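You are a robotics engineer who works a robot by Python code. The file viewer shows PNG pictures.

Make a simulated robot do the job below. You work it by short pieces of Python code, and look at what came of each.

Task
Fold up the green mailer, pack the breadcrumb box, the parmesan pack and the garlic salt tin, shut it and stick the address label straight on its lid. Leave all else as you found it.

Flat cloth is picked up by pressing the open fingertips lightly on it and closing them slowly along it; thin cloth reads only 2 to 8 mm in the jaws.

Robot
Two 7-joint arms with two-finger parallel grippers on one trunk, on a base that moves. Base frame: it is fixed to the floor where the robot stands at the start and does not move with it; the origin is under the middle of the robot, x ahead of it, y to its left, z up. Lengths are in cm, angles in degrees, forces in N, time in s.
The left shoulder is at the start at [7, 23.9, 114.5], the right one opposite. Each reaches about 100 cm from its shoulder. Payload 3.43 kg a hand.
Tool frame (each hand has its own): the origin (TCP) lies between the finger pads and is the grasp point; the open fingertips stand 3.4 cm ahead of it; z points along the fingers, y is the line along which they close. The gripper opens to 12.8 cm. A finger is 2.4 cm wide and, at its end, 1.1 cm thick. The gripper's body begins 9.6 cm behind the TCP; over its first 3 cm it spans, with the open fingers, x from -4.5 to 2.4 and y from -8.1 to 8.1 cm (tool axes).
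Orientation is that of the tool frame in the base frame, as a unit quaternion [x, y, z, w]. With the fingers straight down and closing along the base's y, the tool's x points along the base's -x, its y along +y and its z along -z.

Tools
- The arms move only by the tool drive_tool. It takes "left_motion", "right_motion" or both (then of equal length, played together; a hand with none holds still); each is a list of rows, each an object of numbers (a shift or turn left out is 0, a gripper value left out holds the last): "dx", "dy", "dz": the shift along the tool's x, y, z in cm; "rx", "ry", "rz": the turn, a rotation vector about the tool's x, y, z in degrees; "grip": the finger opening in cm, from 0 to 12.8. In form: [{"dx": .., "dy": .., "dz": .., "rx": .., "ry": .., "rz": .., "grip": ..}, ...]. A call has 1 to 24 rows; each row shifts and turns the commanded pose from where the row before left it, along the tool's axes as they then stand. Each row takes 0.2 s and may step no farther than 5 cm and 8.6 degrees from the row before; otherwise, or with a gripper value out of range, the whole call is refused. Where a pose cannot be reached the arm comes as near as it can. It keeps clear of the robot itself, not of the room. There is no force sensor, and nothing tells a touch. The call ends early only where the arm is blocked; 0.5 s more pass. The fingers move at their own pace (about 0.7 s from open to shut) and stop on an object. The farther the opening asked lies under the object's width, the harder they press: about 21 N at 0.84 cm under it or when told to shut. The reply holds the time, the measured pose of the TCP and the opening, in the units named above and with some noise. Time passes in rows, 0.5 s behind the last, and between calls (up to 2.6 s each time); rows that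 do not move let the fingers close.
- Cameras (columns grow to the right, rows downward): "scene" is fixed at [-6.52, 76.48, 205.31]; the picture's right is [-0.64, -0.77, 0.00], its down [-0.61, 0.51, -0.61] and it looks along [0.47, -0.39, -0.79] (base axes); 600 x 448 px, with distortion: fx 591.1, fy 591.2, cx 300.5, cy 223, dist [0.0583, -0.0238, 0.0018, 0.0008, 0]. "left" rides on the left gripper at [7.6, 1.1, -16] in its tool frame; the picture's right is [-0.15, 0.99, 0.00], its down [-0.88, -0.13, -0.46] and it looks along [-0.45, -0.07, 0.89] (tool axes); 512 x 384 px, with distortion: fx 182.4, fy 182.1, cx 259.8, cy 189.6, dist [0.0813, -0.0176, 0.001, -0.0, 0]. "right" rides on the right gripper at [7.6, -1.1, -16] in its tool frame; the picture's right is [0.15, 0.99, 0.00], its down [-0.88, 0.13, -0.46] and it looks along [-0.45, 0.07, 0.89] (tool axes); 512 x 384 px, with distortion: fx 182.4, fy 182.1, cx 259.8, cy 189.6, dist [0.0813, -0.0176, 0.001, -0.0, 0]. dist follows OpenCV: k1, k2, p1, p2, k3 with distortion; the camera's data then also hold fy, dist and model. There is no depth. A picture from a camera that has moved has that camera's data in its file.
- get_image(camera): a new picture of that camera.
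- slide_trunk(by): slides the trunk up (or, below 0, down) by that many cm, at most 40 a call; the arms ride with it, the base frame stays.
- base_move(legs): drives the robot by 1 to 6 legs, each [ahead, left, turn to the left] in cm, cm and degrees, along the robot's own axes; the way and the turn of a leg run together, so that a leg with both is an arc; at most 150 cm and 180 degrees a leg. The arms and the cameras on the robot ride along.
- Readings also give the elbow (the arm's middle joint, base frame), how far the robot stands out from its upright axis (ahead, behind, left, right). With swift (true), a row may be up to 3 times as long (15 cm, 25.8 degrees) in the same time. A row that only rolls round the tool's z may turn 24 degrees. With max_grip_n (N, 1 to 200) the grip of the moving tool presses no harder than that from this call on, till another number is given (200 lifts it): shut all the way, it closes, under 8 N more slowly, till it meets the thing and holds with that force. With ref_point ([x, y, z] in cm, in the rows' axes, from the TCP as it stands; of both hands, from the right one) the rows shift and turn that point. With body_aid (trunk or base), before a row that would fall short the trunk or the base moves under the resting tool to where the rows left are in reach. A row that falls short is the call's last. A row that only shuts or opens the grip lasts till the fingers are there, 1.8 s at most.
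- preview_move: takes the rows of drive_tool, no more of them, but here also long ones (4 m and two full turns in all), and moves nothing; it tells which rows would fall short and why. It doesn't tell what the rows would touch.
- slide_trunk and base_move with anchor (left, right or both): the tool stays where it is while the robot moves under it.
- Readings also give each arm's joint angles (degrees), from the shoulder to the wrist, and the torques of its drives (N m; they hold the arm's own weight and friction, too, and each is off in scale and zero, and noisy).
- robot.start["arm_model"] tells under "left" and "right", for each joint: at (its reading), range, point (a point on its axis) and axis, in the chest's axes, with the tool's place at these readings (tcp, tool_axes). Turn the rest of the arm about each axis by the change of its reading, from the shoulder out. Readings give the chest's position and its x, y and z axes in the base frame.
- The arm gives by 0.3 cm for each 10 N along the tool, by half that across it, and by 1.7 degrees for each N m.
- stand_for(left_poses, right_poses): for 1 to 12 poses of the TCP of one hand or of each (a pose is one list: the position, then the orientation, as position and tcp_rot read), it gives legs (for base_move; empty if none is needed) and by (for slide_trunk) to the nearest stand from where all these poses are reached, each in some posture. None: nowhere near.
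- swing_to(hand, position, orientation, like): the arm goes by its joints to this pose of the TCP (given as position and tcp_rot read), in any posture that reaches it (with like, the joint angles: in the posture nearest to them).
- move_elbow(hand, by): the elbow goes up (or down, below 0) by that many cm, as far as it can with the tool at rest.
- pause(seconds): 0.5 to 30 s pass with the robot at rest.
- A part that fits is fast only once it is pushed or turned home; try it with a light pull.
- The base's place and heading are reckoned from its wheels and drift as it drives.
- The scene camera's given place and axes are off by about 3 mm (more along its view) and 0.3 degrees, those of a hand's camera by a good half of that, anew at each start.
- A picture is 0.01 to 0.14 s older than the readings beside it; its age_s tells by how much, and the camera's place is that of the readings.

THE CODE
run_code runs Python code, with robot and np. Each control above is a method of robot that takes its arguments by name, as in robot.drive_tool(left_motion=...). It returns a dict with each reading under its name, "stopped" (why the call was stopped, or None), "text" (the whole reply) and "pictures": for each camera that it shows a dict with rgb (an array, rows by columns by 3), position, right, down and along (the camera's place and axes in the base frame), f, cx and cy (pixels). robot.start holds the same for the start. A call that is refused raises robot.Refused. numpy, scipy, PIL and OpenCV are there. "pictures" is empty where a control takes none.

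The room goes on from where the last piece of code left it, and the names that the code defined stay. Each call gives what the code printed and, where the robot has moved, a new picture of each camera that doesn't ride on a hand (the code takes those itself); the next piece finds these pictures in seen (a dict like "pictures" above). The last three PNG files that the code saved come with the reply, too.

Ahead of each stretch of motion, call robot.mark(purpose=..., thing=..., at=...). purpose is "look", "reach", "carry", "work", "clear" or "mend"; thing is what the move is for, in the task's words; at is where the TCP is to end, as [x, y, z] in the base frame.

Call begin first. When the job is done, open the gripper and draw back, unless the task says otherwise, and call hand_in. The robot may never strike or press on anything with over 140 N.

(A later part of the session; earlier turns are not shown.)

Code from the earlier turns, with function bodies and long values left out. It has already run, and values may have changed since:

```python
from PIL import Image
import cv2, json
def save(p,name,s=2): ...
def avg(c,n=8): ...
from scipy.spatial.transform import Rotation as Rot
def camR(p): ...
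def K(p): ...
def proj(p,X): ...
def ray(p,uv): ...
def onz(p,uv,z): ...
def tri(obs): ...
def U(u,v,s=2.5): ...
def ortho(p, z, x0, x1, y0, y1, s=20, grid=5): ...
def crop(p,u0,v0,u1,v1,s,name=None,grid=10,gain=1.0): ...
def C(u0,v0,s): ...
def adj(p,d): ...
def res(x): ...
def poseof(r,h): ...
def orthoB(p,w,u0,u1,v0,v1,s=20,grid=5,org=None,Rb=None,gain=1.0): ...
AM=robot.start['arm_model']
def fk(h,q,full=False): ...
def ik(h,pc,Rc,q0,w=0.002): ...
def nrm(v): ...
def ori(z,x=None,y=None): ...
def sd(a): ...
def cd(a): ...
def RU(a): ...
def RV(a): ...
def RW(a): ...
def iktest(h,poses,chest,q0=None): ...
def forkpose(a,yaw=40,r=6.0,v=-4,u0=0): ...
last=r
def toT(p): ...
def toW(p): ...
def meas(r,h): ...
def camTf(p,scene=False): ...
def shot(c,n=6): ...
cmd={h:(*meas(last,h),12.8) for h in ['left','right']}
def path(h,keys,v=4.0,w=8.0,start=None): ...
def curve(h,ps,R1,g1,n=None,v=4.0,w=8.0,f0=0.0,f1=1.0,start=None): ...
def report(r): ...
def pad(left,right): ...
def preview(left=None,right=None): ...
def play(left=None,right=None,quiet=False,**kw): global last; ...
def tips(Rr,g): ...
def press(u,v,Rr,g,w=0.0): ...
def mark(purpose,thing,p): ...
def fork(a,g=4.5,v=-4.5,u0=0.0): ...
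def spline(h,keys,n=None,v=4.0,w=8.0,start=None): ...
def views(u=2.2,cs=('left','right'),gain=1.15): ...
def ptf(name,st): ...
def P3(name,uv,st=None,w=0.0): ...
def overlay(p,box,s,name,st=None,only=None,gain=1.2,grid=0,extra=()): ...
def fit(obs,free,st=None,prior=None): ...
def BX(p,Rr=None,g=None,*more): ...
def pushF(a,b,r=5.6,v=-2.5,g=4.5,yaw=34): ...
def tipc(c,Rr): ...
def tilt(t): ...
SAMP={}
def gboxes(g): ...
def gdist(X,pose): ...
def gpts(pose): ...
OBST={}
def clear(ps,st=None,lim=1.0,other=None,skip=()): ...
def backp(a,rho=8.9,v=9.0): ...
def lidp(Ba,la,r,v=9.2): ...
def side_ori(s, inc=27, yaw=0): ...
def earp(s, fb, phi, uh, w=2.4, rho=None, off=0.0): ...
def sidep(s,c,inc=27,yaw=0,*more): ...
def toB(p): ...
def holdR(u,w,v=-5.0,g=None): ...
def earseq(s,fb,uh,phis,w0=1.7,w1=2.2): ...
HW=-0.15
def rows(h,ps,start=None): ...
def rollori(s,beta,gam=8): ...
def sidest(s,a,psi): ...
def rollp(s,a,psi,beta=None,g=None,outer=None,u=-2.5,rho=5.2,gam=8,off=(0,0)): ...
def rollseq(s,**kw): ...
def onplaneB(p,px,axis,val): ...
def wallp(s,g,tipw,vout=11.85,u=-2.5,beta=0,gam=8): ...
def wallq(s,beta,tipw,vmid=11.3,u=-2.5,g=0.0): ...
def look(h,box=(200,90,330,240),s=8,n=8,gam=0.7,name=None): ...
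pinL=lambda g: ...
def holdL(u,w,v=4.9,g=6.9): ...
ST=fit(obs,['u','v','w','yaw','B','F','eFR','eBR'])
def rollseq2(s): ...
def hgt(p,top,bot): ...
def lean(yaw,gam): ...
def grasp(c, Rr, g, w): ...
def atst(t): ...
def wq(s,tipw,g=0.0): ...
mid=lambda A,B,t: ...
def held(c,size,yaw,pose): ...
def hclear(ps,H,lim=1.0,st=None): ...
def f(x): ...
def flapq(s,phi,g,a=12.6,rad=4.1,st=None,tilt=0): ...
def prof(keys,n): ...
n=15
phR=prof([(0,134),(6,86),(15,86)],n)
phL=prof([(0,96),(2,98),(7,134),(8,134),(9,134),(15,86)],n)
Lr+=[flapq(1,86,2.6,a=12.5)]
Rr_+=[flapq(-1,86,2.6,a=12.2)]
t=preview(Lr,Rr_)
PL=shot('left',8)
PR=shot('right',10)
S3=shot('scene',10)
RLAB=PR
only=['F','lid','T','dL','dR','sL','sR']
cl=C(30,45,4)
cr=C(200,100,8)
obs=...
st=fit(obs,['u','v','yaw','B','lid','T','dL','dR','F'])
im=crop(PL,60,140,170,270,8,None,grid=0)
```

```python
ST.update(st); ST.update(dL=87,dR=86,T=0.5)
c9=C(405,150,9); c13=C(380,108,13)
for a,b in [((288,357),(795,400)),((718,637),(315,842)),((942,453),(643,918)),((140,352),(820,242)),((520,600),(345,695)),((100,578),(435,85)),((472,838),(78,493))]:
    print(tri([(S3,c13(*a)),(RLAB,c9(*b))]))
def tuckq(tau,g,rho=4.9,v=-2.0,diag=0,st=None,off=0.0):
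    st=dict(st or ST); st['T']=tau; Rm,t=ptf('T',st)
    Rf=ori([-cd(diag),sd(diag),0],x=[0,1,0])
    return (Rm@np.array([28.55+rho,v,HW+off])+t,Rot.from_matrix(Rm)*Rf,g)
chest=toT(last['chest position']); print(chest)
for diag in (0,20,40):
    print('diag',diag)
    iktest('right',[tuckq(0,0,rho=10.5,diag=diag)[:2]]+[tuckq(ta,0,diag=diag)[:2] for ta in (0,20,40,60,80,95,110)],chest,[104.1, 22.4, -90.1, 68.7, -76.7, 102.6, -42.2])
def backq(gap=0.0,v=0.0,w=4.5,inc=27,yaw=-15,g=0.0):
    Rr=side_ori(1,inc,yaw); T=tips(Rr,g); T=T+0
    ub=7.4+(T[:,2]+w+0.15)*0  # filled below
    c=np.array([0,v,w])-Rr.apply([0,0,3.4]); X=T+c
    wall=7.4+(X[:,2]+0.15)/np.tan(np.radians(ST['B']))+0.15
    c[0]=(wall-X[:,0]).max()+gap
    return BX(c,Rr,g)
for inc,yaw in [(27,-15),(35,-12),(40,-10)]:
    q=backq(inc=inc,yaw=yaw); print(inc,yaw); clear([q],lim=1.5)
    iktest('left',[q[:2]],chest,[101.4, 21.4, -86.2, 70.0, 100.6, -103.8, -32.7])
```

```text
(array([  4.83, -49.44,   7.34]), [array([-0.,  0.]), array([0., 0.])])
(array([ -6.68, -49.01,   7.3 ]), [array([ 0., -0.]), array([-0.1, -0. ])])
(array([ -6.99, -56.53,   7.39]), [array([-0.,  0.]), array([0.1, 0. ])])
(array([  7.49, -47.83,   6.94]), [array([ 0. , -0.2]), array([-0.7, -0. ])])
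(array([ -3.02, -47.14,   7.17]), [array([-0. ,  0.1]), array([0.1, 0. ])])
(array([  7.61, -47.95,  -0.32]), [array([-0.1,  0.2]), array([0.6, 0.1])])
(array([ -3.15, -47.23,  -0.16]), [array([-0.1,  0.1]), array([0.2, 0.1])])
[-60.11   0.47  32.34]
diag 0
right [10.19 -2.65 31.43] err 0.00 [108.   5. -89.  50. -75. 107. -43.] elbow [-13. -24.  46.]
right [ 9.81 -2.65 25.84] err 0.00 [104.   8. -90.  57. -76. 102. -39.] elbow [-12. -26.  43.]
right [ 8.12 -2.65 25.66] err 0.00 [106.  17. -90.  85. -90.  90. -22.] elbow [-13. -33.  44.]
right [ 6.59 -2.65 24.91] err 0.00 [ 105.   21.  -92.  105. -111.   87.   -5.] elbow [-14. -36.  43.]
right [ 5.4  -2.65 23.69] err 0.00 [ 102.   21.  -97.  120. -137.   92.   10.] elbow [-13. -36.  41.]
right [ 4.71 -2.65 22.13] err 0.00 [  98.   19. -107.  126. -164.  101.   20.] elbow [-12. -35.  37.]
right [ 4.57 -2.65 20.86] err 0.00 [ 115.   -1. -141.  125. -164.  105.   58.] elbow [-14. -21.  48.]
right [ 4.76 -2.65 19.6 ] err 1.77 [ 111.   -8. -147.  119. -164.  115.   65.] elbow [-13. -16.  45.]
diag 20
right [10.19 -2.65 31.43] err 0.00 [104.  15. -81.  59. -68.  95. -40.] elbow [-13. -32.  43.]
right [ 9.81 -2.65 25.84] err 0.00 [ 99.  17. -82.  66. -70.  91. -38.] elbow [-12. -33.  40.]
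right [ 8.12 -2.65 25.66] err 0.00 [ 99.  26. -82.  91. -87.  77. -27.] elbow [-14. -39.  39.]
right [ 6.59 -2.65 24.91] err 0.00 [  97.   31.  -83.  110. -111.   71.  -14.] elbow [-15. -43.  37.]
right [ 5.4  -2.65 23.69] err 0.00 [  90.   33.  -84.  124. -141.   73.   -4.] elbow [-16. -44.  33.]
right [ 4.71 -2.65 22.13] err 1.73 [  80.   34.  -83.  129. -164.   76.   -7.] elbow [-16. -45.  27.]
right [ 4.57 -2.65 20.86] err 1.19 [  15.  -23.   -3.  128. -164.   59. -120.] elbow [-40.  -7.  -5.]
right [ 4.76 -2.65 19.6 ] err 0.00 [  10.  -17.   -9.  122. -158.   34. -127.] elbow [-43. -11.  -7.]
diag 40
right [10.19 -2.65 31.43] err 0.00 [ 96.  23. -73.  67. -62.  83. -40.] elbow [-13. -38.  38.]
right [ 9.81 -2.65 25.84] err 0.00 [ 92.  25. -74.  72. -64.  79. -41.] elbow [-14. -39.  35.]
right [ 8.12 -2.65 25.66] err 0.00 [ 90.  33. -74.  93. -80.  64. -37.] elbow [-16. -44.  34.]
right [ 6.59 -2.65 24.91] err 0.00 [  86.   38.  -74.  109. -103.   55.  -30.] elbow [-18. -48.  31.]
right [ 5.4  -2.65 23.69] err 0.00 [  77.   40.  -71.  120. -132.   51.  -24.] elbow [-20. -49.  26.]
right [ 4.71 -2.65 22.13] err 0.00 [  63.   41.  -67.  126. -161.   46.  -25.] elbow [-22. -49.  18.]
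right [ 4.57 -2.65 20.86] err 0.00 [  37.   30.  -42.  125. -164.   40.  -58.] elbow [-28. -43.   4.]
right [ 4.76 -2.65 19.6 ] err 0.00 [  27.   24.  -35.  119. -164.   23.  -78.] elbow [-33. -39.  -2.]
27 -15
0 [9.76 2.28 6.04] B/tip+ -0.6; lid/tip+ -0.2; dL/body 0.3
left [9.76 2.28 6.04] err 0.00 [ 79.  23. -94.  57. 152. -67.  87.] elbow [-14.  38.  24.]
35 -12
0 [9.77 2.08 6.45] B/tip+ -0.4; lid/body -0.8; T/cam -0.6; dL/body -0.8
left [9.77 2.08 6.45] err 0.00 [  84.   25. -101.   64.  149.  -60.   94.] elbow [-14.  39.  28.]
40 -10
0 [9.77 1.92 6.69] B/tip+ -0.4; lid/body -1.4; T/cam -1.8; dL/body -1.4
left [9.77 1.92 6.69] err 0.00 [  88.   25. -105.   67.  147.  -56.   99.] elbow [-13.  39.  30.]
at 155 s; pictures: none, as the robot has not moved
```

```python
print([ (h,np.array(AM[h]['range']).tolist()) for h in AM if h in('left','right')])
def tuckq(tau,g,rho=4.9,v=0.0,diag=0,st=None,off=0.0,xs=1):
    st=dict(st or ST); st['T']=tau; Rm,t=ptf('T',st)
    Rf=ori([-cd(diag),-sd(diag),0],x=[0,xs,0])
    return (Rm@np.array([28.55+rho,v,HW+off])+t,Rot.from_matrix(Rm)*Rf,g)
for diag in (0,15,30):
    print('diag',diag)
    iktest('left',[tuckq(0,0,rho=10.5,diag=diag,v=2)[:2]]+[tuckq(ta,0,diag=diag,v=2)[:2] for ta in (0,20,40,60,80,95,110)],chest,[101.4, 21.4, -86.2, 70.0, 100.6, -103.8, -32.7])
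def backq(s,gap=0.0,v=0.0,w=4.5,inc=27,yaw=10,g=0.0):
    Rr=ori([-cd(inc)*sd(yaw),-s*cd(inc)*cd(yaw),-sd(inc)],x=[-1,0,0]); T=tips(Rr,g)
    c=np.array([0,v,w])-Rr.apply([0,0,3.4]); X=T+c
    wall=7.4+(X[:,2]+0.15)/np.tan(np.radians(ST['B']))+0.15
    c[0]=(wall-X[:,0]).max()+gap
    return BX(c,Rr,g)
for inc,yaw in [(25,6),(30,8),(35,10),(40,12),(45,12)]:
    q=backq(-1,inc=inc,yaw=yaw); print(inc,yaw); clear([q],lim=2)
    iktest('right',[q[:2]],chest,[92,22,-76,71,-90,107,-40])
```

```text
[('left', [[-66.0, 170.0], [-23.0, 147.0], [-147.0, 147.0], [2.0, 144.0], [-164.0, 164.0], [-115.0, 115.0], [-172.0, 172.0]]), ('right', [[-66.0, 170.0], [-23.0, 147.0], [-147.0, 147.0], [2.0, 144.0], [-164.0, 164.0], [-115.0, 115.0], [-172.0, 172.0]])]
diag 0
left [10.19  1.35 31.43] err 0.00 [ 107.    2.  -85.   47.  102. -108.  -42.] elbow [-13.  23.  45.]
left [ 9.81  1.35 25.84] err 0.00 [ 103.    5.  -86.   55.  101. -104.  -38.] elbow [-12.  25.  42.]
left [ 8.11  1.35 25.66] err 0.00 [103.  14. -86.  83.  87. -93. -21.] elbow [-12.  32.  42.]
left [ 6.58  1.35 24.91] err 0.00 [102.  18. -88. 104.  67. -90.  -5.] elbow [-13.  35.  42.]
left [ 5.4   1.35 23.69] err 0.00 [100.  19. -94. 118.  43. -94.   9.] elbow [-13.  35.  39.]
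left [ 4.71  1.35 22.13] err 0.00 [  96.   17. -105.  124.   16. -103.   18.] elbow [-12.  33.  36.]
left [ 4.57  1.35 20.86] err 0.00 [  93.   14. -115.  123.   -4. -109.   23.] elbow [-11.  31.  34.]
left [ 4.76  1.35 19.6 ] err 0.00 [  89.   11. -123.  116.  -22. -115.   25.] elbow [-11.  30.  30.]
diag 15
left [10.19  1.35 31.43] err 0.00 [ 103.   10.  -78.   56.  107. -100.  -39.] elbow [-12.  29.  43.]
left [ 9.81  1.35 25.84] err 0.00 [ 99.  13. -80.  62. 105. -96. -36.] elbow [-12.  31.  40.]
left [ 8.11  1.35 25.66] err 0.00 [ 99.  21. -80.  88.  89. -84. -24.] elbow [-13.  37.  39.]
left [ 6.58  1.35 24.91] err 0.00 [ 96.  26. -81. 108.  66. -79. -11.] elbow [-14.  40.  37.]
left [ 5.4   1.35 23.69] err 0.00 [ 91.  28. -85. 122.  38. -81.  -1.] elbow [-14.  41.  34.]
left [ 4.71  1.35 22.13] err 0.00 [ 84.  27. -92. 128.   7. -85.   3.] elbow [-14.  41.  29.]
left [ 4.57  1.35 20.86] err 0.00 [ 79.  27. -99. 127. -18. -87.   5.] elbow [-15.  41.  25.]
left [ 4.76  1.35 19.6 ] err 0.00 [  75.   26. -106.  120.  -40.  -87.    9.] elbow [-15.  40.  22.]
diag 30
left [10.19  1.35 31.43] err 0.00 [ 98.  17. -72.  63. 111. -91. -38.] elbow [-12.  34.  40.]
left [ 9.81  1.35 25.84] err 0.00 [ 94.  19. -74.  68. 109. -87. -37.] elbow [-12.  35.  36.]
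left [ 8.11  1.35 25.66] err 0.00 [ 92.  27. -74.  91.  92. -74. -29.] elbow [-14.  41.  35.]
left [ 6.58  1.35 24.91] err 0.00 [ 89.  32. -74. 109.  69. -67. -20.] elbow [-15.  44.  33.]
left [ 5.4   1.35 23.69] err 0.00 [ 81.  34. -74. 122.  40. -65. -14.] elbow [-17.  46.  28.]
left [ 4.71  1.35 22.13] err 0.00 [ 70.  35. -75. 128.   9. -63. -13.] elbow [-19.  46.  21.]
left [ 4.57  1.35 20.86] err 0.00 [ 61.  35. -76. 127. -15. -57. -13.] elbow [-21.  46.  15.]
left [ 4.76  1.35 19.6 ] err 0.00 [ 53.  34. -76. 121. -41. -49.  -7.] elbow [-23.  46.  11.]
25 6
0 [ 9.75 -3.71  5.94] B/tip+ -0.3; lid/body -0.9; eBR/fing- 1.4; oR/fing- 1.6; sR/fing- 1.6; iR/fing- 1.7; dR/body -0.9; card/body 1.0
right [ 9.75 -3.71  5.94] err 0.00 [  54.   21.  -40.   67.  -75.   79. -157.] elbow [-19. -37.  10.]
30 8
0 [ 9.75 -3.56  6.2 ] B/tip+ -0.3; lid/body -0.7; dR/body -0.6; card/body 1.4
right [ 9.75 -3.56  6.2 ] err 0.00 [  57.   21.  -44.   67.  -76.   80. -154.] elbow [-18. -37.  12.]
35 10
0 [ 9.74 -3.39  6.45] B/tip+ -0.4; lid/body -0.5; T/body 0.9; dR/body -0.3; card/wrist 1.8
right [ 9.74 -3.39  6.45] err 0.00 [  60.   21.  -48.   66.  -77.   82. -152.] elbow [-17. -37.  14.]
40 12
0 [ 9.74 -3.19  6.69] B/tip+ -0.4; lid/body -0.4; T/body -0.0; dR/body -0.1; card/wrist 2.1
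right [ 9.74 -3.19  6.69] err 0.00 [  64.   21.  -52.   66.  -78.   83. -149.] elbow [-16. -36.  16.]
45 12
0 [ 9.74 -3.    6.9 ] B/tip+ -0.4; lid/wrist -0.6; T/wrist -0.3; dR/body -0.3; card/wrist 3.0
right [ 9.74 -3.    6.9 ] err 0.00 [  66.   21.  -55.   67.  -80.   83. -145.] elbow [-15. -36.  18.]
at 155 s; pictures: none, as the robot has not moved
```

```python
def backq(s,gap=0.0,v=0.0,w=4.5,inc=27,yaw=10,roll=0,g=0.0):
    Rr=ori([-cd(inc)*sd(yaw),-s*cd(inc)*cd(yaw),-sd(inc)],x=[-1,0,0])*Rot.from_rotvec([0,0,np.radians(roll)]); T=tips(Rr,g)
    c=np.array([0,v,w])-Rr.apply([0,0,3.4]); X=T+c
    wall=7.4+(X[:,2]+0.15)/np.tan(np.radians(ST['B']))+0.15
    c[0]+=(wall-X[:,0]).max()+gap
    return BX(c,Rr,g)
def mind(q,names,st=None):
    return min(gdist(P3(k,SAMP[k],st or ST,w=-0.15),q)[0]-0.15 for k in names)
res=[]
for v in (-2,-3.5):
  for inc in (22,28,35,42):
    for yaw in (6,10,14,18):
      for roll in (0,-30,-60,-90,30,60):
        q=backq(-1,v=v,inc=inc,yaw=yaw,roll=roll); X=gpts(q)
        a=mind(q,['lid','dR','T','oR','sR']); b=gdist(OBST['card'],q)[0]; c=X[:,2].min()+0.3
        res.append((min(a+1.2,b,c),v,inc,yaw,roll,round(a,1),round(b,1),round(c,1)))
res.sort(reverse=True)
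for x in res[:25]: print(np.round(x,1))
print(OBST['card'][:5], len(OBST['card']))
```

```text
[ 1.3 -3.5 42.  10.  30.   0.1  2.1  3.6]
[ 1.3 -2.  42.  10.  30.   0.1  2.3  3.6]
[ 1.2 -2.  28.   6.  30.   0.   1.6  3.4]
[ 1.2 -3.5 28.   6.  30.   0.   1.4  3.4]
[ 1.2 -2.  42.  14.   0.   0.2  1.2  3.8]
[ 1.2 -2.  35.  10.  30.   0.2  1.2  3.5]
[ 1.2 -2.  35.   6.  30.  -0.   2.4  3.5]
[ 1.2 -3.5 35.   6.  30.  -0.   2.3  3.5]
[ 1.2 -3.5 42.  14.  30.   0.4  1.2  3.6]
[ 1.1 -3.5 35.  10.  30.   0.2  1.1  3.5]
[ 1.1 -2.  42.  14.  30.   0.4  1.1  3.6]
[ 1.1 -3.5 42.   6.  30.  -0.1  3.2  3.6]
[ 1.1 -2.  42.   6.  30.  -0.1  3.5  3.6]
[ 1.1 -3.5 42.  10.  60.  -0.1  1.1  3.7]
[ 1.  -3.5 35.   6.   0.  -0.2  1.7  3.8]
[ 1.  -3.5 42.   6.  60.  -0.2  2.   3.6]
[ 1.  -2.  35.   6.  60.  -0.2  1.3  3.5]
[  1.   -3.5  35.    6.  -90.   -0.2   1.    3.8]
[  1.   -2.   28.    6.  -90.   -0.2   1.    3.7]
[ 0.9 -3.5 28.   6.   0.   0.1  0.9  3.8]
[  0.9  -3.5  42.   10.  -90.   -0.3   1.6   3.8]
[  0.9  -3.5  42.   14.  -90.   -0.3   1.4   3.8]
[ 0.9 -3.5 35.   6.  60.  -0.2  0.9  3.5]
[ 0.9 -2.  42.  10.   0.  -0.3  1.8  3.9]
[ 0.9 -3.5 42.  10.   0.  -0.3  1.6  3.9]
[[ 16.07 -62.     0.  ]
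 [ 16.   -60.     0.  ]
 [ 15.93 -58.     0.  ]
 [ 15.86 -56.     0.  ]
 [ 15.79 -54.     0.  ]] 352
at 155 s; pictures: none, as the robot has not moved
```

```python
def tuckq(tau,g,rho=4.9,v=-2.0,diag=0,st=None,off=0.0):
    st=dict(st or ST); st['T']=tau; Rm,t=ptf('T',st)
    Rf=ori([-cd(diag),sd(diag),0],x=[0,1,0])
    return (Rm@np.array([28.55+rho,v,HW+off])+t,Rot.from_matrix(Rm)*Rf,g)
def backL(gap=0.0,v=0.0,w=4.5,inc=25,yaw=-15,g=0.0):
    Rr=side_ori(1,inc,yaw); T=tips(Rr,g)
    c=np.array([0,v,w])-Rr.apply([0,0,3.4]); X=T+c
    wall=7.4+(X[:,2]+0.15)/np.tan(np.radians(ST['B']))+0.15
    c[0]+=(wall-X[:,0]).max()+gap
    return BX(c,Rr,g)
for v,inc,yaw in [(0,22,-15),(0,20,-20),(-1,20,-22),(1,25,-18)]:
    q=backL(v=v,inc=inc,yaw=yaw); print(v,inc,yaw); clear([q],lim=2)
    iktest('left',[q[:2]],chest,[101.4, 21.4, -86.2, 70.0, 100.6, -103.8, -32.7])
for diag in (20,30,40,50):
    ks=[flapq(-1,86,2.6,a=19),tuckq(0,3,rho=9,v=-8,diag=diag),tuckq(0,3,v=-4,diag=diag)]
    P=ks+[tuckq(ta,0,v=-4,diag=diag) for ta in np.linspace(0,110,15)[1:]]
    print(diag); preview(None,P)
```

```text
0 22 -15
0 [10.56  2.4   5.77] B/tip+ 0.1; lid/tip+ 0.5; dL/body 1.2
left [10.56  2.4   5.77] err 0.00 [ 75.  22. -89.  51. 153. -72.  84.] elbow [-14.  37.  22.]
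0 20 -20
0 [10.83  2.36  5.66] B/tip+ 0.1; lid/tip+ 0.6; dL/body 1.7
left [10.83  2.36  5.66] err 0.00 [ 73.  16. -82.  39. 148. -84.  81.] elbow [-13.  33.  21.]
-1 20 -22
0 [10.93  1.32  5.66] B/tip+ 0.1; lid/tip+ 0.6; eBL/body 1.9; oL/body 1.8; sL/body 1.8; dL/body 1.0
left [10.93  1.32  5.66] err 0.00 [ 73.  13. -79.  34. 145. -88.  80.] elbow [-13.  31.  20.]
1 25 -18
0 [10.72  3.29  5.94] B/tip+ 0.1; lid/tip+ 0.5; dL/body 1.9
left [10.72  3.29  5.94] err 0.00 [ 76.  20. -88.  47. 149. -77.  84.] elbow [-13.  36.  23.]
20
17 rows; right hand would fall short: row 13, 14, 15, 16, 17 (row 13: joint 5 at its end (1 is at the shoulder); short by 0.3 cm and 4.0 degrees; another posture of the arm reaches the last pose; with body_aid the robot looks for a place from which the rows are in reach)
30
17 rows; every row is in reach
40
17 rows; every row is in reach
50
17 rows; every row is in reach
at 155 s; pictures: scene
```

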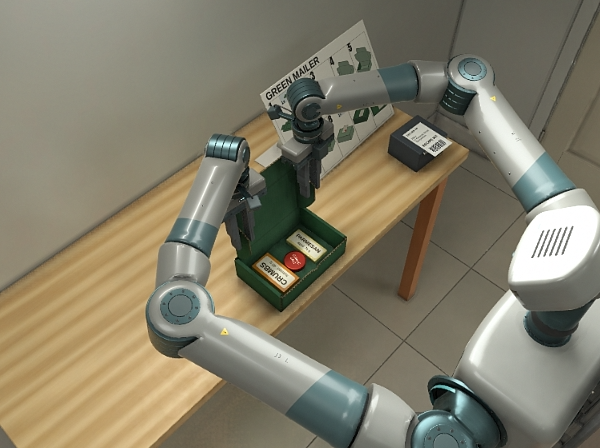

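```python
DG=38; TV=-3.0
bq=backL(gap=-0.05,v=0.5,inc=23,yaw=-18)
p0,R0_,g0=cmd['left']
L=spline('left',[(p0+[-4.3,0.3,0.3],R0_,2.6),(np.array([1.5,18,18]),mid(R0_,bq[1],0.33),1.8),(np.array([10.5,18.5,12.5]),mid(R0_,bq[1],0.72),0.6),(bq[0]+[1.6,6.0,2.0],bq[1],0),(bq[0]+[0.7,0.8,0.2],bq[1],0,3.0)])
L+=[bq]
clear(L,lim=1.2)
pre=tuckq(0.5,3.2,rho=4.9+6.6*cd(DG),v=TV-6.6*sd(DG),diag=DG); pin=tuckq(0.5,3.2,v=TV,diag=DG)
p0,R0_,g0=cmd['right']
Rr_=spline('right',[(p0+[0.2,-0.4,5.5],R0_,2.6),(np.array([6.3,-12.0,29.5]),mid(R0_,pre[1],0.55),3.0),(pre[0]+[-0.3,-1.2,0.8],pre[1],3.2),((pre[0]+pin[0])/2,pin[1],3.2,3.0),(pin[0],pin[1],2.6,2.5)])
print('right'); clear(Rr_,lim=1.0,other=L)
print(len(L),len(Rr_))
Rr_=Rr_+[Rr_[-1]]*max(0,len(L)-len(Rr_)-1)+[(pin[0],pin[1],0),(pin[0],pin[1],0)]
preview(L,Rr_)
TW=[tuckq(ta,0.3,v=TV,diag=DG) for ta in np.linspace(0,103,14)[1:]]
clear(TW,[dict(ST,T=ta) for ta in np.linspace(0,103,14)[1:]],lim=1.5,skip=('T',),other=bq)
```

```text
1 [ 0.91 11.85 19.5 ] dL/tip- 1.2
11 [12.  12.8  9.3] lid/tip+ 0.7; dL/tip+ 0.7
14 [11.37  3.63  6.03] B/tip+ 0.6; lid/tip+ 0.9
15 [10.67  2.83  5.83] B/tip+ 0.1; lid/tip+ 0.5
right
8 [  6.91 -11.81  30.19] T/tip+ 0.7
9 [  7.72 -11.39  30.78] T/tip+ 0.9
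10 [  8.6  -10.75  31.3 ] T/tip+ 0.9
16 16
18 rows; every row is in reach
0 [ 9.13 -3.65 25.84] lid/tip- 1.3
1 [ 8.46 -3.65 25.75] lid/tip- 1.3
2 [ 7.81 -3.65 25.56] lid/tip- 1.3
3 [ 7.19 -3.65 25.29] lid/tip- 1.3
4 [ 6.61 -3.65 24.93] lid/tip- 1.3
5 [ 6.09 -3.65 24.5 ] lid/tip- 1.3
6 [ 5.63 -3.65 24.  ] lid/tip- 1.3
7 [ 5.25 -3.65 23.44] lid/tip- 1.3
8 [ 4.95 -3.65 22.84] lid/tip- 1.3
9 [ 4.73 -3.65 22.2 ] lid/tip- 1.3
10 [ 4.6  -3.65 21.53] lid/tip- 1.3
11 [ 4.57 -3.65 20.86] lid/tip- 1.2
12 [ 4.63 -3.65 20.18] lid/tip- 1.0
at 155 s; pictures: scene
```

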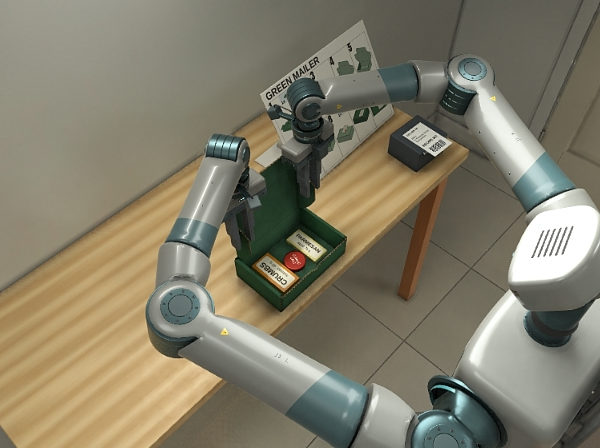

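```python
p0,R0_,g0=cmd['left']
L=spline('left',[(p0+[-4.6,0.1,0.3],R0_,2.6),(np.array([1.8,18,18]),mid(R0_,bq[1],0.33),1.8),(np.array([12.0,19.0,12.5]),mid(R0_,bq[1],0.75),0.6),(bq[0]+[2.2,6.5,2.2],bq[1],0),(bq[0]+[0.7,0.8,0.2],bq[1],0,3.0)])
L+=[bq]
clear(L,lim=1.2)
p0,R0_,g0=cmd['right']
Rr_=spline('right',[(p0+[0.2,-0.4,5.5],R0_,2.6),(np.array([6.3,-13.2,30.0]),mid(R0_,pre[1],0.55),3.0),(pre[0]+[-0.3,-2.0,1.3],pre[1],3.2),((pre[0]+pin[0])/2,pin[1],3.2,3.0),(pin[0],pin[1],2.6,2.5)])
print('right'); clear(Rr_,lim=1.0,other=L)
Rr_=Rr_+[Rr_[-1]]*max(0,len(L)-len(Rr_)-1)+[(pin[0],pin[1],0),(pin[0],pin[1],0)]
t=preview(L,Rr_)
if 'every row' in t:
    mark('reach','tuck flap of the green mailer',pin[0])
    r=play(L,Rr_)
    V=views()
```

```text
15 [11.37  3.63  6.03] B/tip+ 0.6; lid/tip+ 0.9
16 [10.67  2.83  5.83] B/tip+ 0.1; lid/tip+ 0.5
right
19 rows; every row is in reach
left at [10.77  2.76  5.92] err [ 0.1  -0.07  0.09] rot [ 0.1 -0.   0.2] g 0.01 q [70.9, 19.8, -75.1, 48.5, 138.6, -78.9, 88.1] tq [20.77, 0.51, 11.15, 2.84, 1.05, 0.1, 0.17]
right at [ 9.76 -3.61 25.92] err [-0.01  0.04  0.08] rot [0.2 0.4 0.3] g 0.24 q [91.9, 26.3, -73.2, 73.7, -65.8, 80.6, -39.9] tq [30.68, -0.04, 9.79, 0.21, 0.66, -0.91, -0.32]
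at 160 s; pictures: scene, left.png, right.png, cS.png
```

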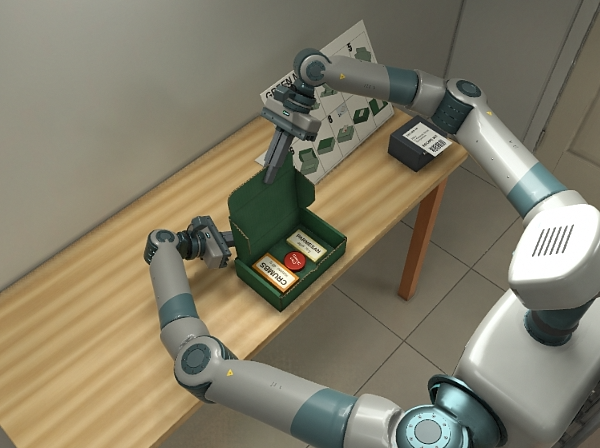

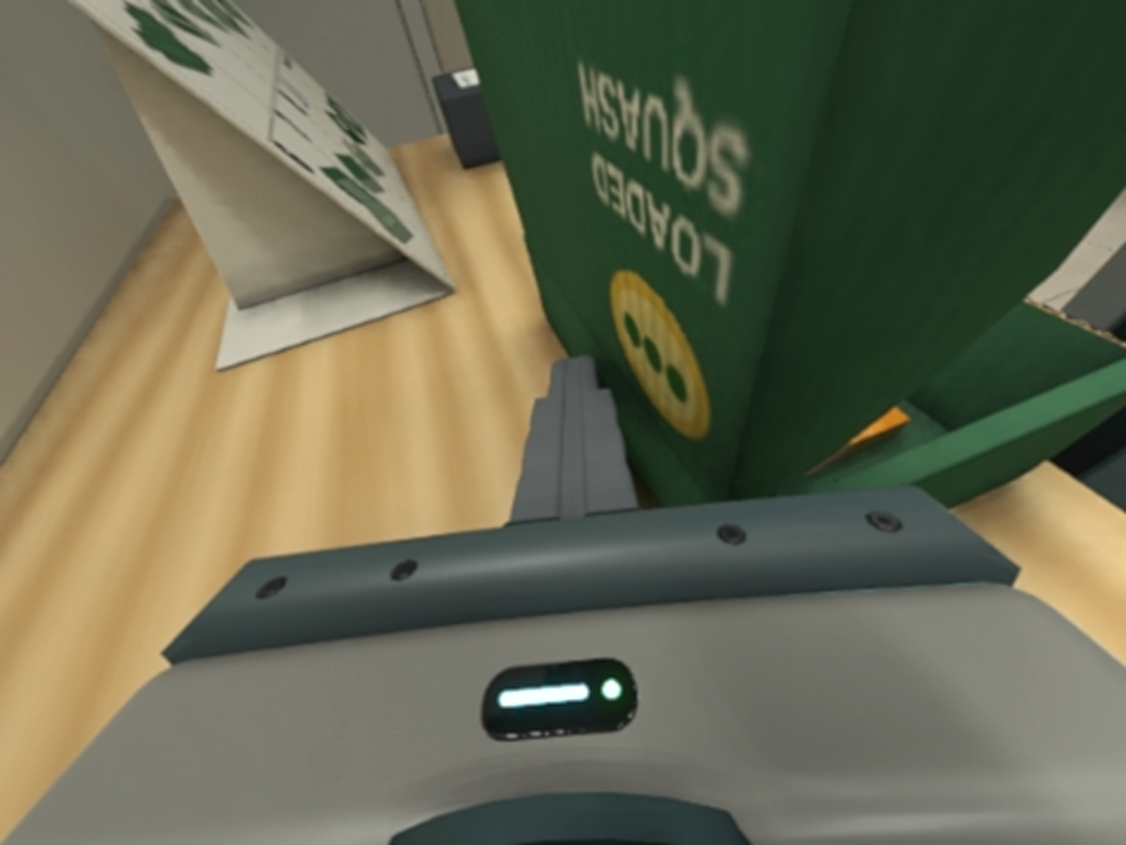

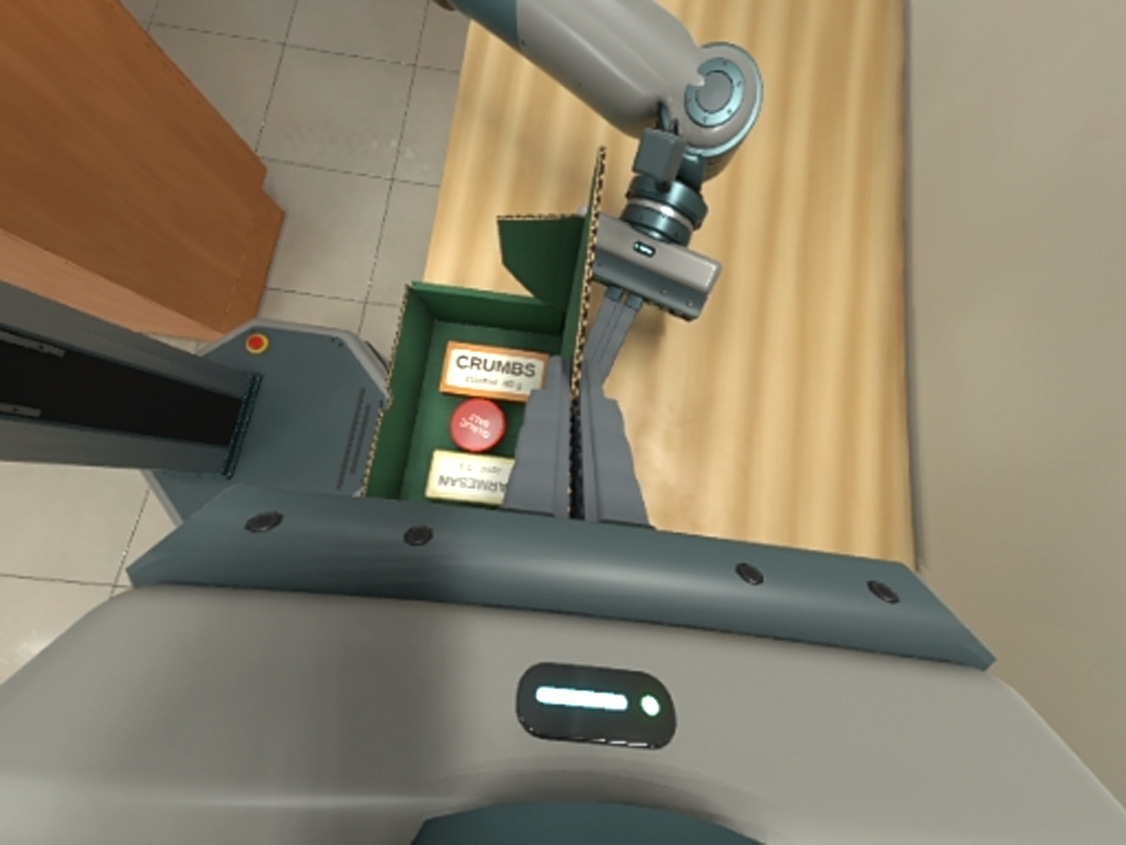

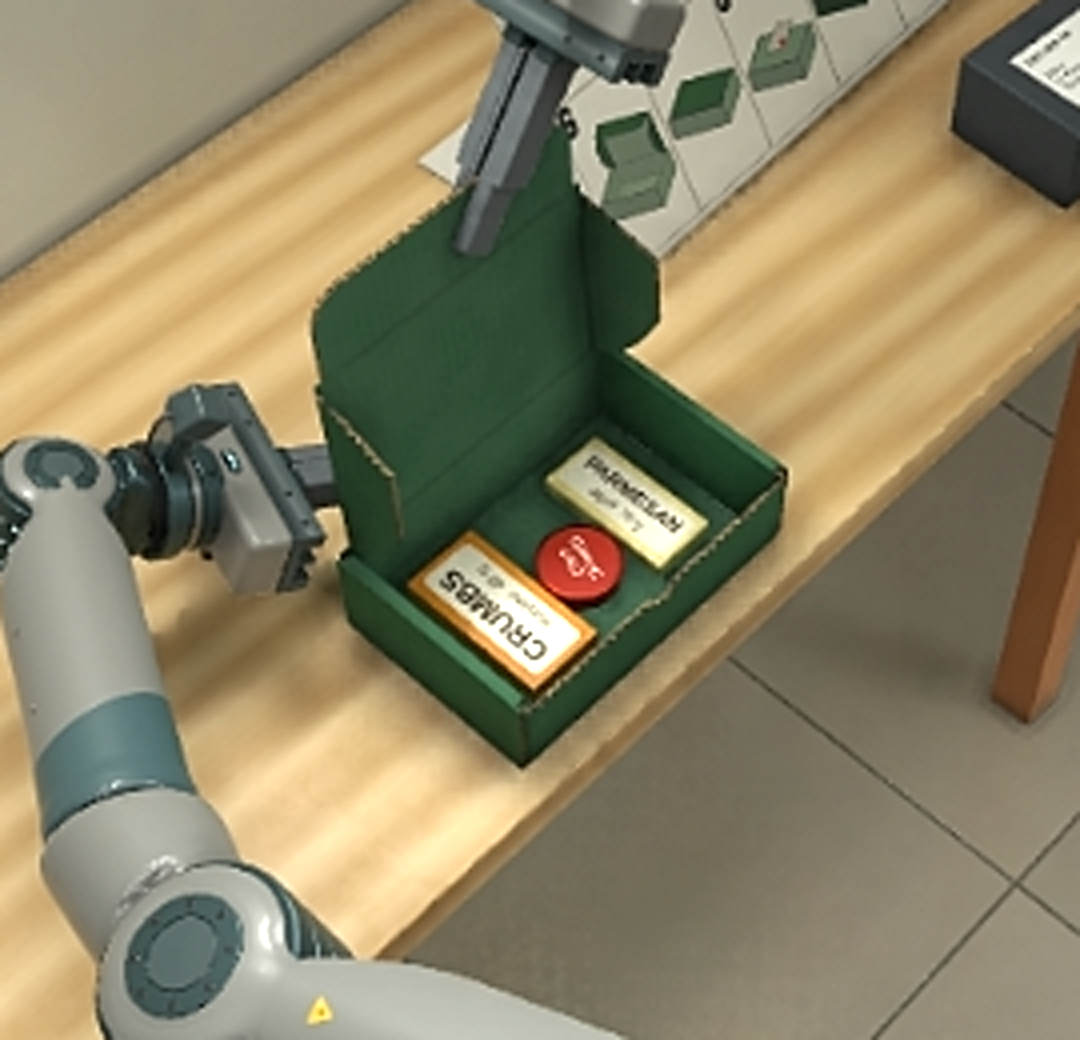

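```python
TW=[tuckq(ta,0,v=TV,diag=DG) for ta in np.linspace(0.5,103,15)[1:]]
t=preview(None,TW)
if 'every row' in t:
    mark('work','tuck flap of the green mailer',TW[-1][0])
    r=play(None,TW); print(r['right_elbow'],toT(r['right_elbow']))
    ST.update(T=103)
    V=views()
```

```text
14 rows; every row is in reach
left at [10.73  2.71  5.87] err [ 0.06 -0.12  0.04] rot [ 0.2 -0.   0.1] g 0.01 q [71.8, 19.9, -76.9, 48.5, 140.3, -78.3, 87.8] tq [20.98, 0.79, 11.57, 2.98, 1.22, -0.94, 0.11]
right at [ 4.44 -3.65 20.47] err [-0.19  0.    0.29] rot [-0.   0.6  0.4] g 0.24 q [28.9, 25.0, -33.2, 124.5, -163.3, 34.6, -72.0] tq [19.11, 4.05, 7.05, 5.36, -0.62, -1.22, -0.65]
[28.96, -17.4, 81.34] [-31.93 -39.9   -0.92]
at 164 s; pictures: scene, left.png, right.png, cS.png
```

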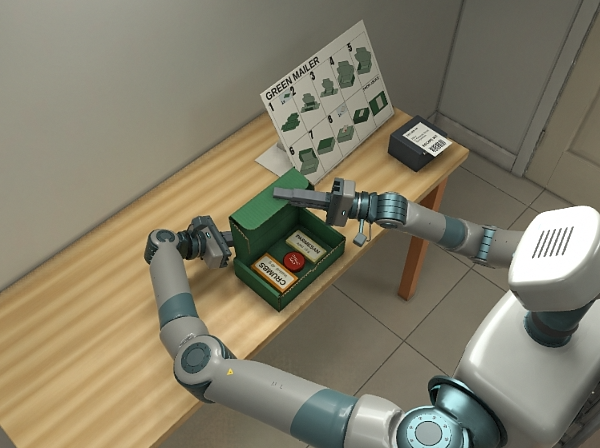

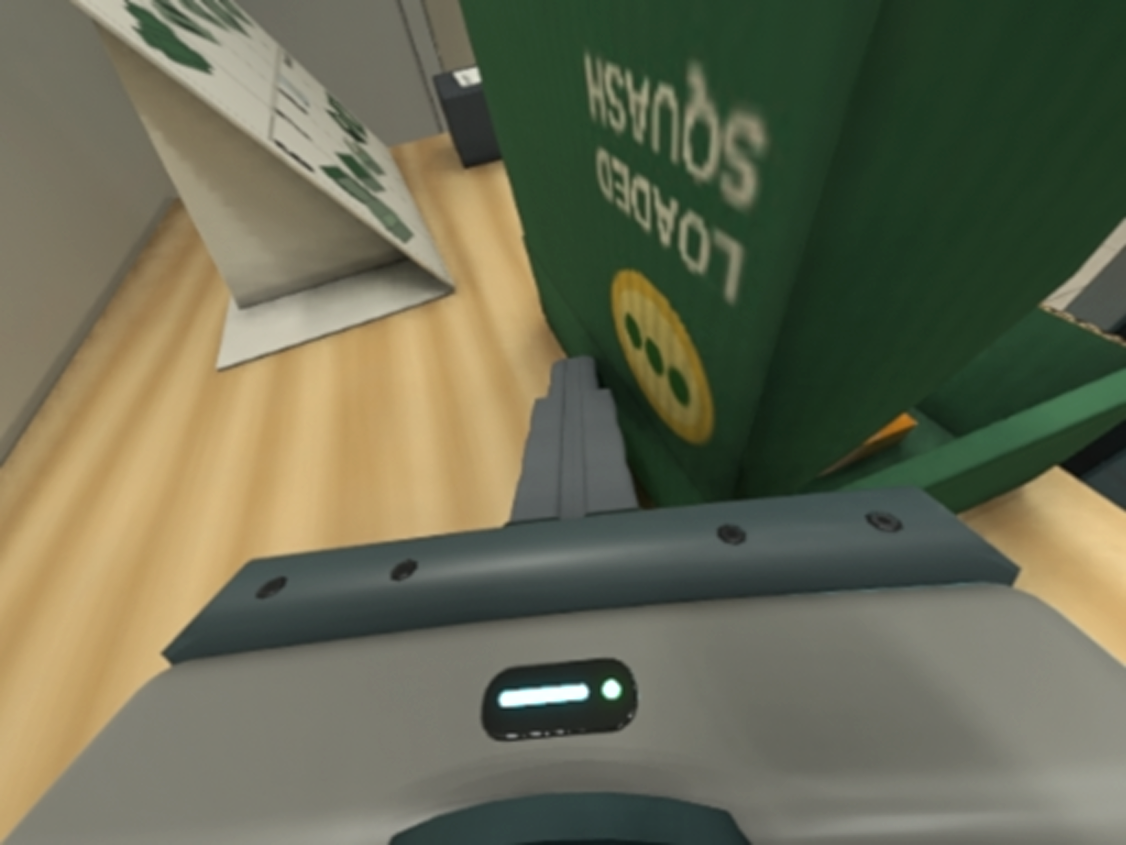

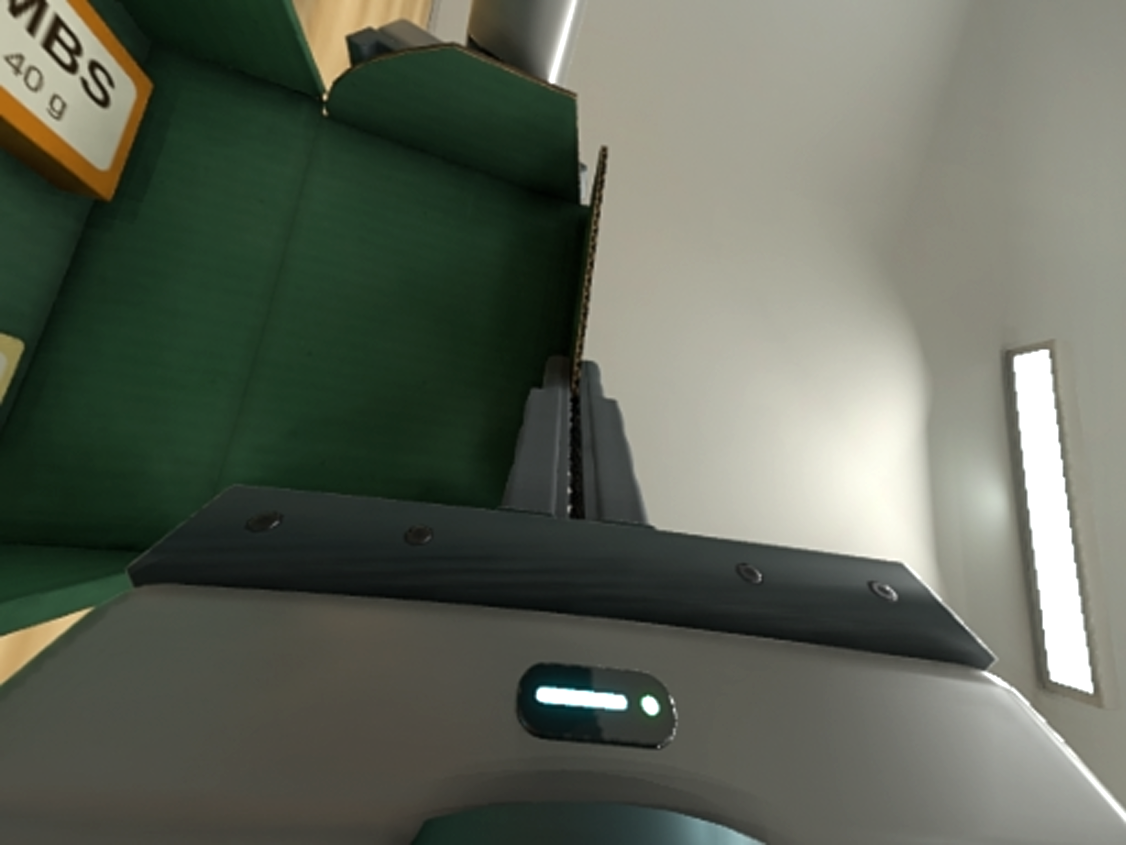

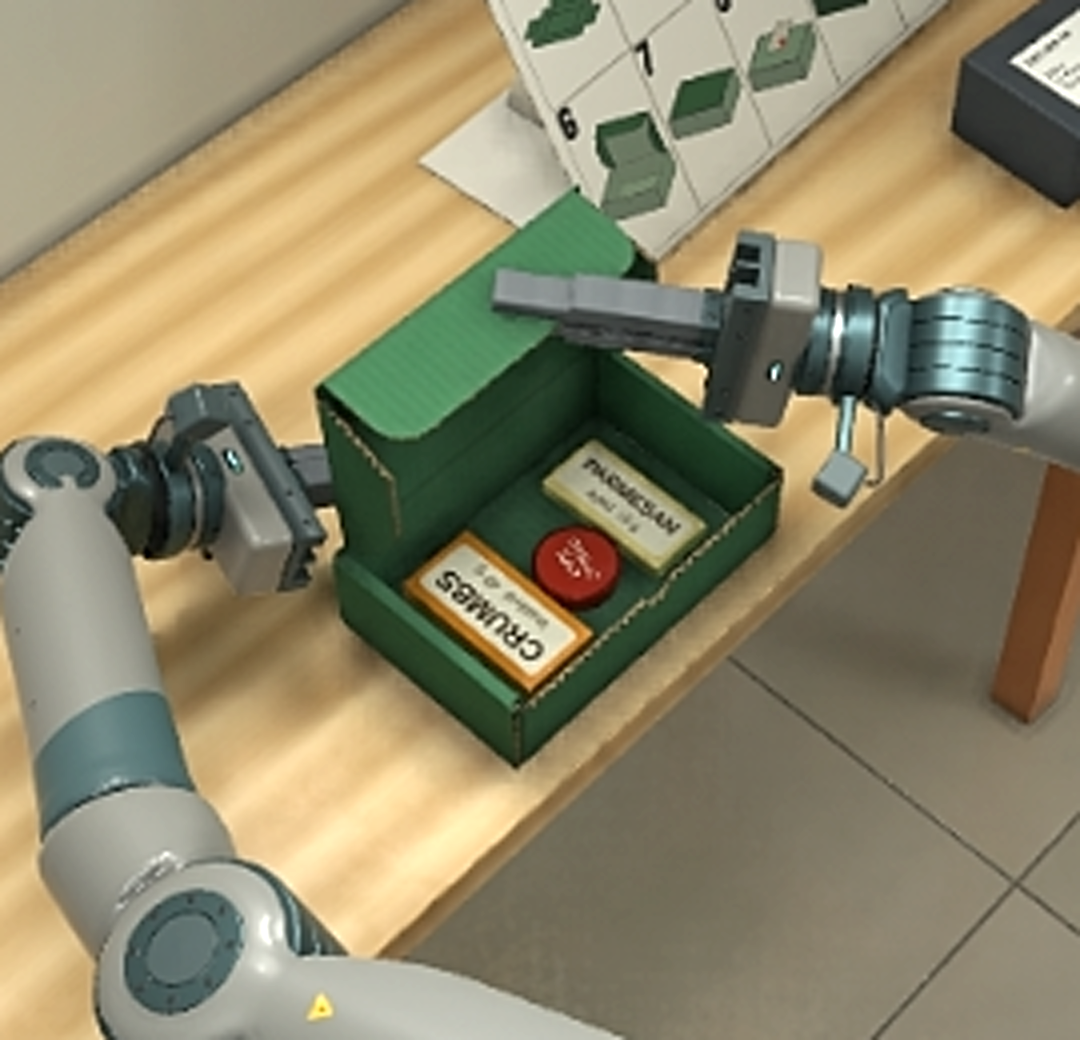

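```python
S4=shot('scene',10); PR=shot('right',8); PL=shot('left',8)
al=['floor','F','B','lid','T','dL','dR','oL','sL','sR']
overlay(S4,(200,145,360,320),6,'a.png',only=al,gain=1.3)
overlay(PR,(0,0,300,300),3,'b.png',only=al,gain=1.5)
def track(A,B,pts,r=6):
    o=[]
    for p in pts:
        x,y=np.round(p).astype(int); up=8
        a=cv2.resize(A['rgb'][y-r:y+r+1,x-r:x+r+1],None,fx=up,fy=up,interpolation=cv2.INTER_CUBIC); m=5
        b=cv2.resize(B['rgb'][y-r-m:y+r+m+1,x-r-m:x+r+m+1],None,fx=up,fy=up,interpolation=cv2.INTER_CUBIC)
        res=cv2.matchTemplate(b,a,cv2.TM_CCOEFF_NORMED); _,sc,_,loc=cv2.minMaxLoc(res)
        o.append((np.array(loc)/up-m,sc))
    return o
def refit(A,stA,B,feats):
    px=[proj(A,P3(n,uv,stA)) for n,uv in feats]; tr=track(A,B,px); print([(d.round(2).tolist(),round(s,2)) for d,s in tr])
    return fit([(B,p+d,n,uv) for p,(d,s),(n,uv) in zip(px,tr,feats) if s>0.85],['u','v','yaw'],st=stA)
STA=dict(ST); FE=[('floor',(-7.4,11.55)),('floor',(7.4,11.55)),('floor',(-7.4,-11.55)),('F',(-14.15,-11.25)),('F',(-14.15,11.25))]
st=refit(S3,STA,S4,FE)
```

```text
[([-1.62, -0.12], 0.96), ([-0.88, 0.88], 0.9), ([-1.0, 0.88], 0.98), ([-1.0, 0.5], 0.98), ([-1.75, 0.12], 0.86)]
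{'u': 0.77, 'v': -0.38, 'yaw': -0.27} res [ 0.1  0.5 -0.3 -0.7  0.  -0.3 -0.   0.1  0.2  0.3]
at 164 s; pictures: a.png, b.png
```

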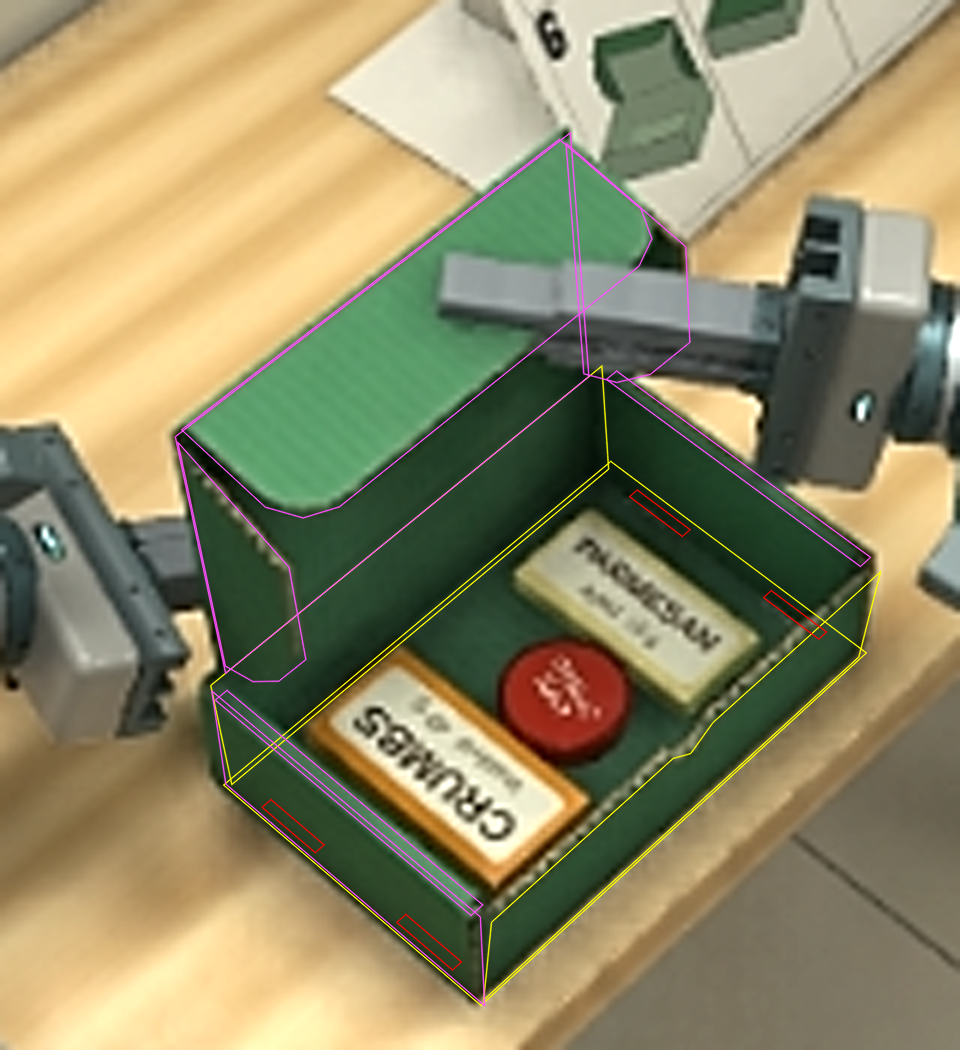

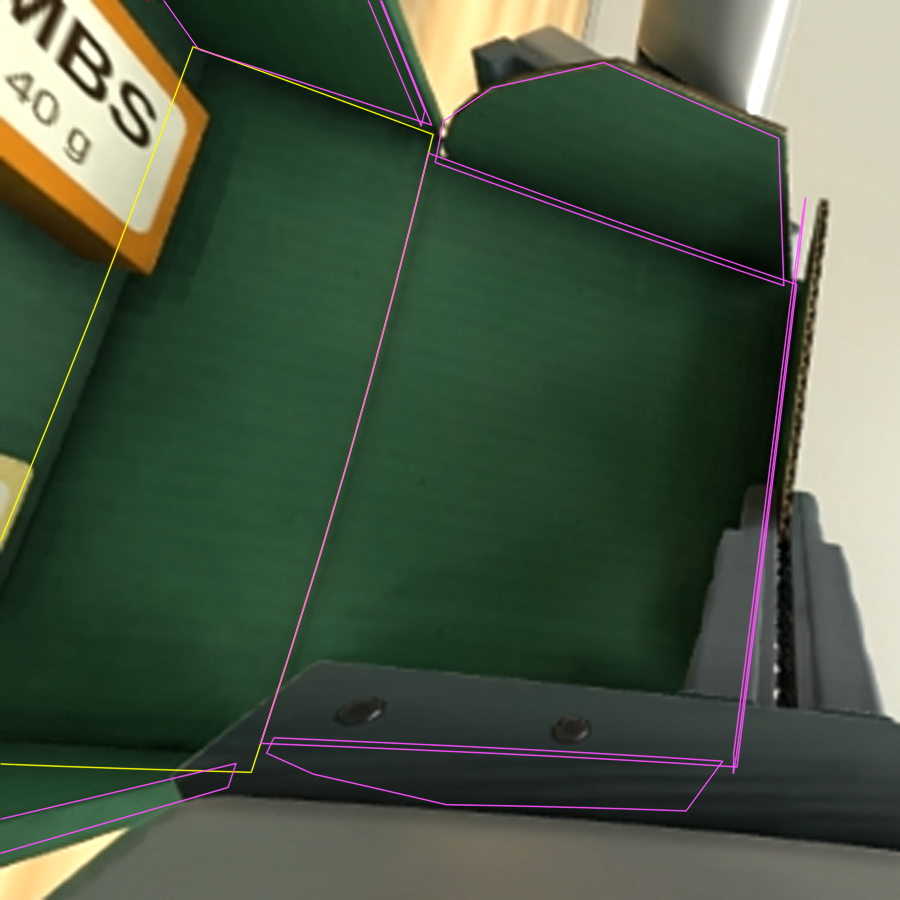

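```python
STP=dict(ST)
Rb=[tuckq(ta,0,v=TV,diag=DG,st=STP) for ta in np.linspace(103,57,7)[1:]]
ST.update(u=st['u'],v=st['v'],yaw=st['yaw'],T=57)
def sta(al,tau): return dict(ST,lid=180-ST['B']-al,T=tau)
def pushq(al,tau,gam,rho=4.0,g=7.5,v=-0.5,off=0.0):
    s=sta(al,tau); PA=P3('T',(28.55+rho,v),s,w=-0.3-off)
    Rr=RW(ST['yaw'])*ori([sd(gam),0,-cd(gam)],x=[0,1,0]); yb=RW(ST['yaw']).apply([cd(gam),0,sd(gam)])
    return (PA-Rr.apply([0,0,3.4])+yb*g/2,Rr,g)
al0=180-ST['B']-ST['lid']; print(al0)
Rb+=[tuckq(57,2.8,v=TV,diag=DG,st=STP),tuckq(57,2.8,v=TV,diag=DG,st=STP)]
pp0=pushq(al0,57,35,off=1.6)
w1=tuckq(57,3.0,rho=10.6,v=TV-1.5,diag=DG,st=STP)
w2=tuckq(57,5.0,rho=11.3,v=TV-0.5,diag=DG*0.55,st=STP,off=-4.6)
Rb+=spline('right',[(w1[0],w1[1],3.0,3.0),(w2[0],mid(w1[1],pp0[1],0.55),4.5,3.0),(pp0[0]+[-0.6,0,0.6],pp0[1],7.5,3.0)],start=Rb[-1])
clear(Rb[8:],lim=1.2)
KEYS=[(al0,57,35),(80,67,32),(70,75,28),(60,82,23),(50,88,18),(40,94,12),(32,98,8),(25,99,7)]
def at(al):
    a=np.array(KEYS)[::-1]; return al,np.interp(al,a[:,0],a[:,1]),np.interp(al,a[:,0],a[:,2])
als=np.linspace(al0,25,12); CL=[pushq(*at(a)) for a in als]
print('closing'); clear(CL,[sta(*at(a)[:2]) for a in als],lim=1.2,skip=('T',),other=cmd['left'])
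preview(None,Rb); preview(None,Rb+CL)
```

```text
93.95838906234003
0 [ 2.61 -4.63 25.55] T/tip+ 0.8
6 [ 5.77 -2.48 31.12] T/tip- 0.9
7 [ 7.97 -0.91 30.29] T/tip- 0.7
closing
10 [-2.13 -0.86 14.35] lid/tip+ 0.6
11 [-2.35 -0.86 12.73] lid/tip+ -0.1
16 rows; every row is in reach
28 rows; every row is in reach
at 164 s; pictures: scene
```

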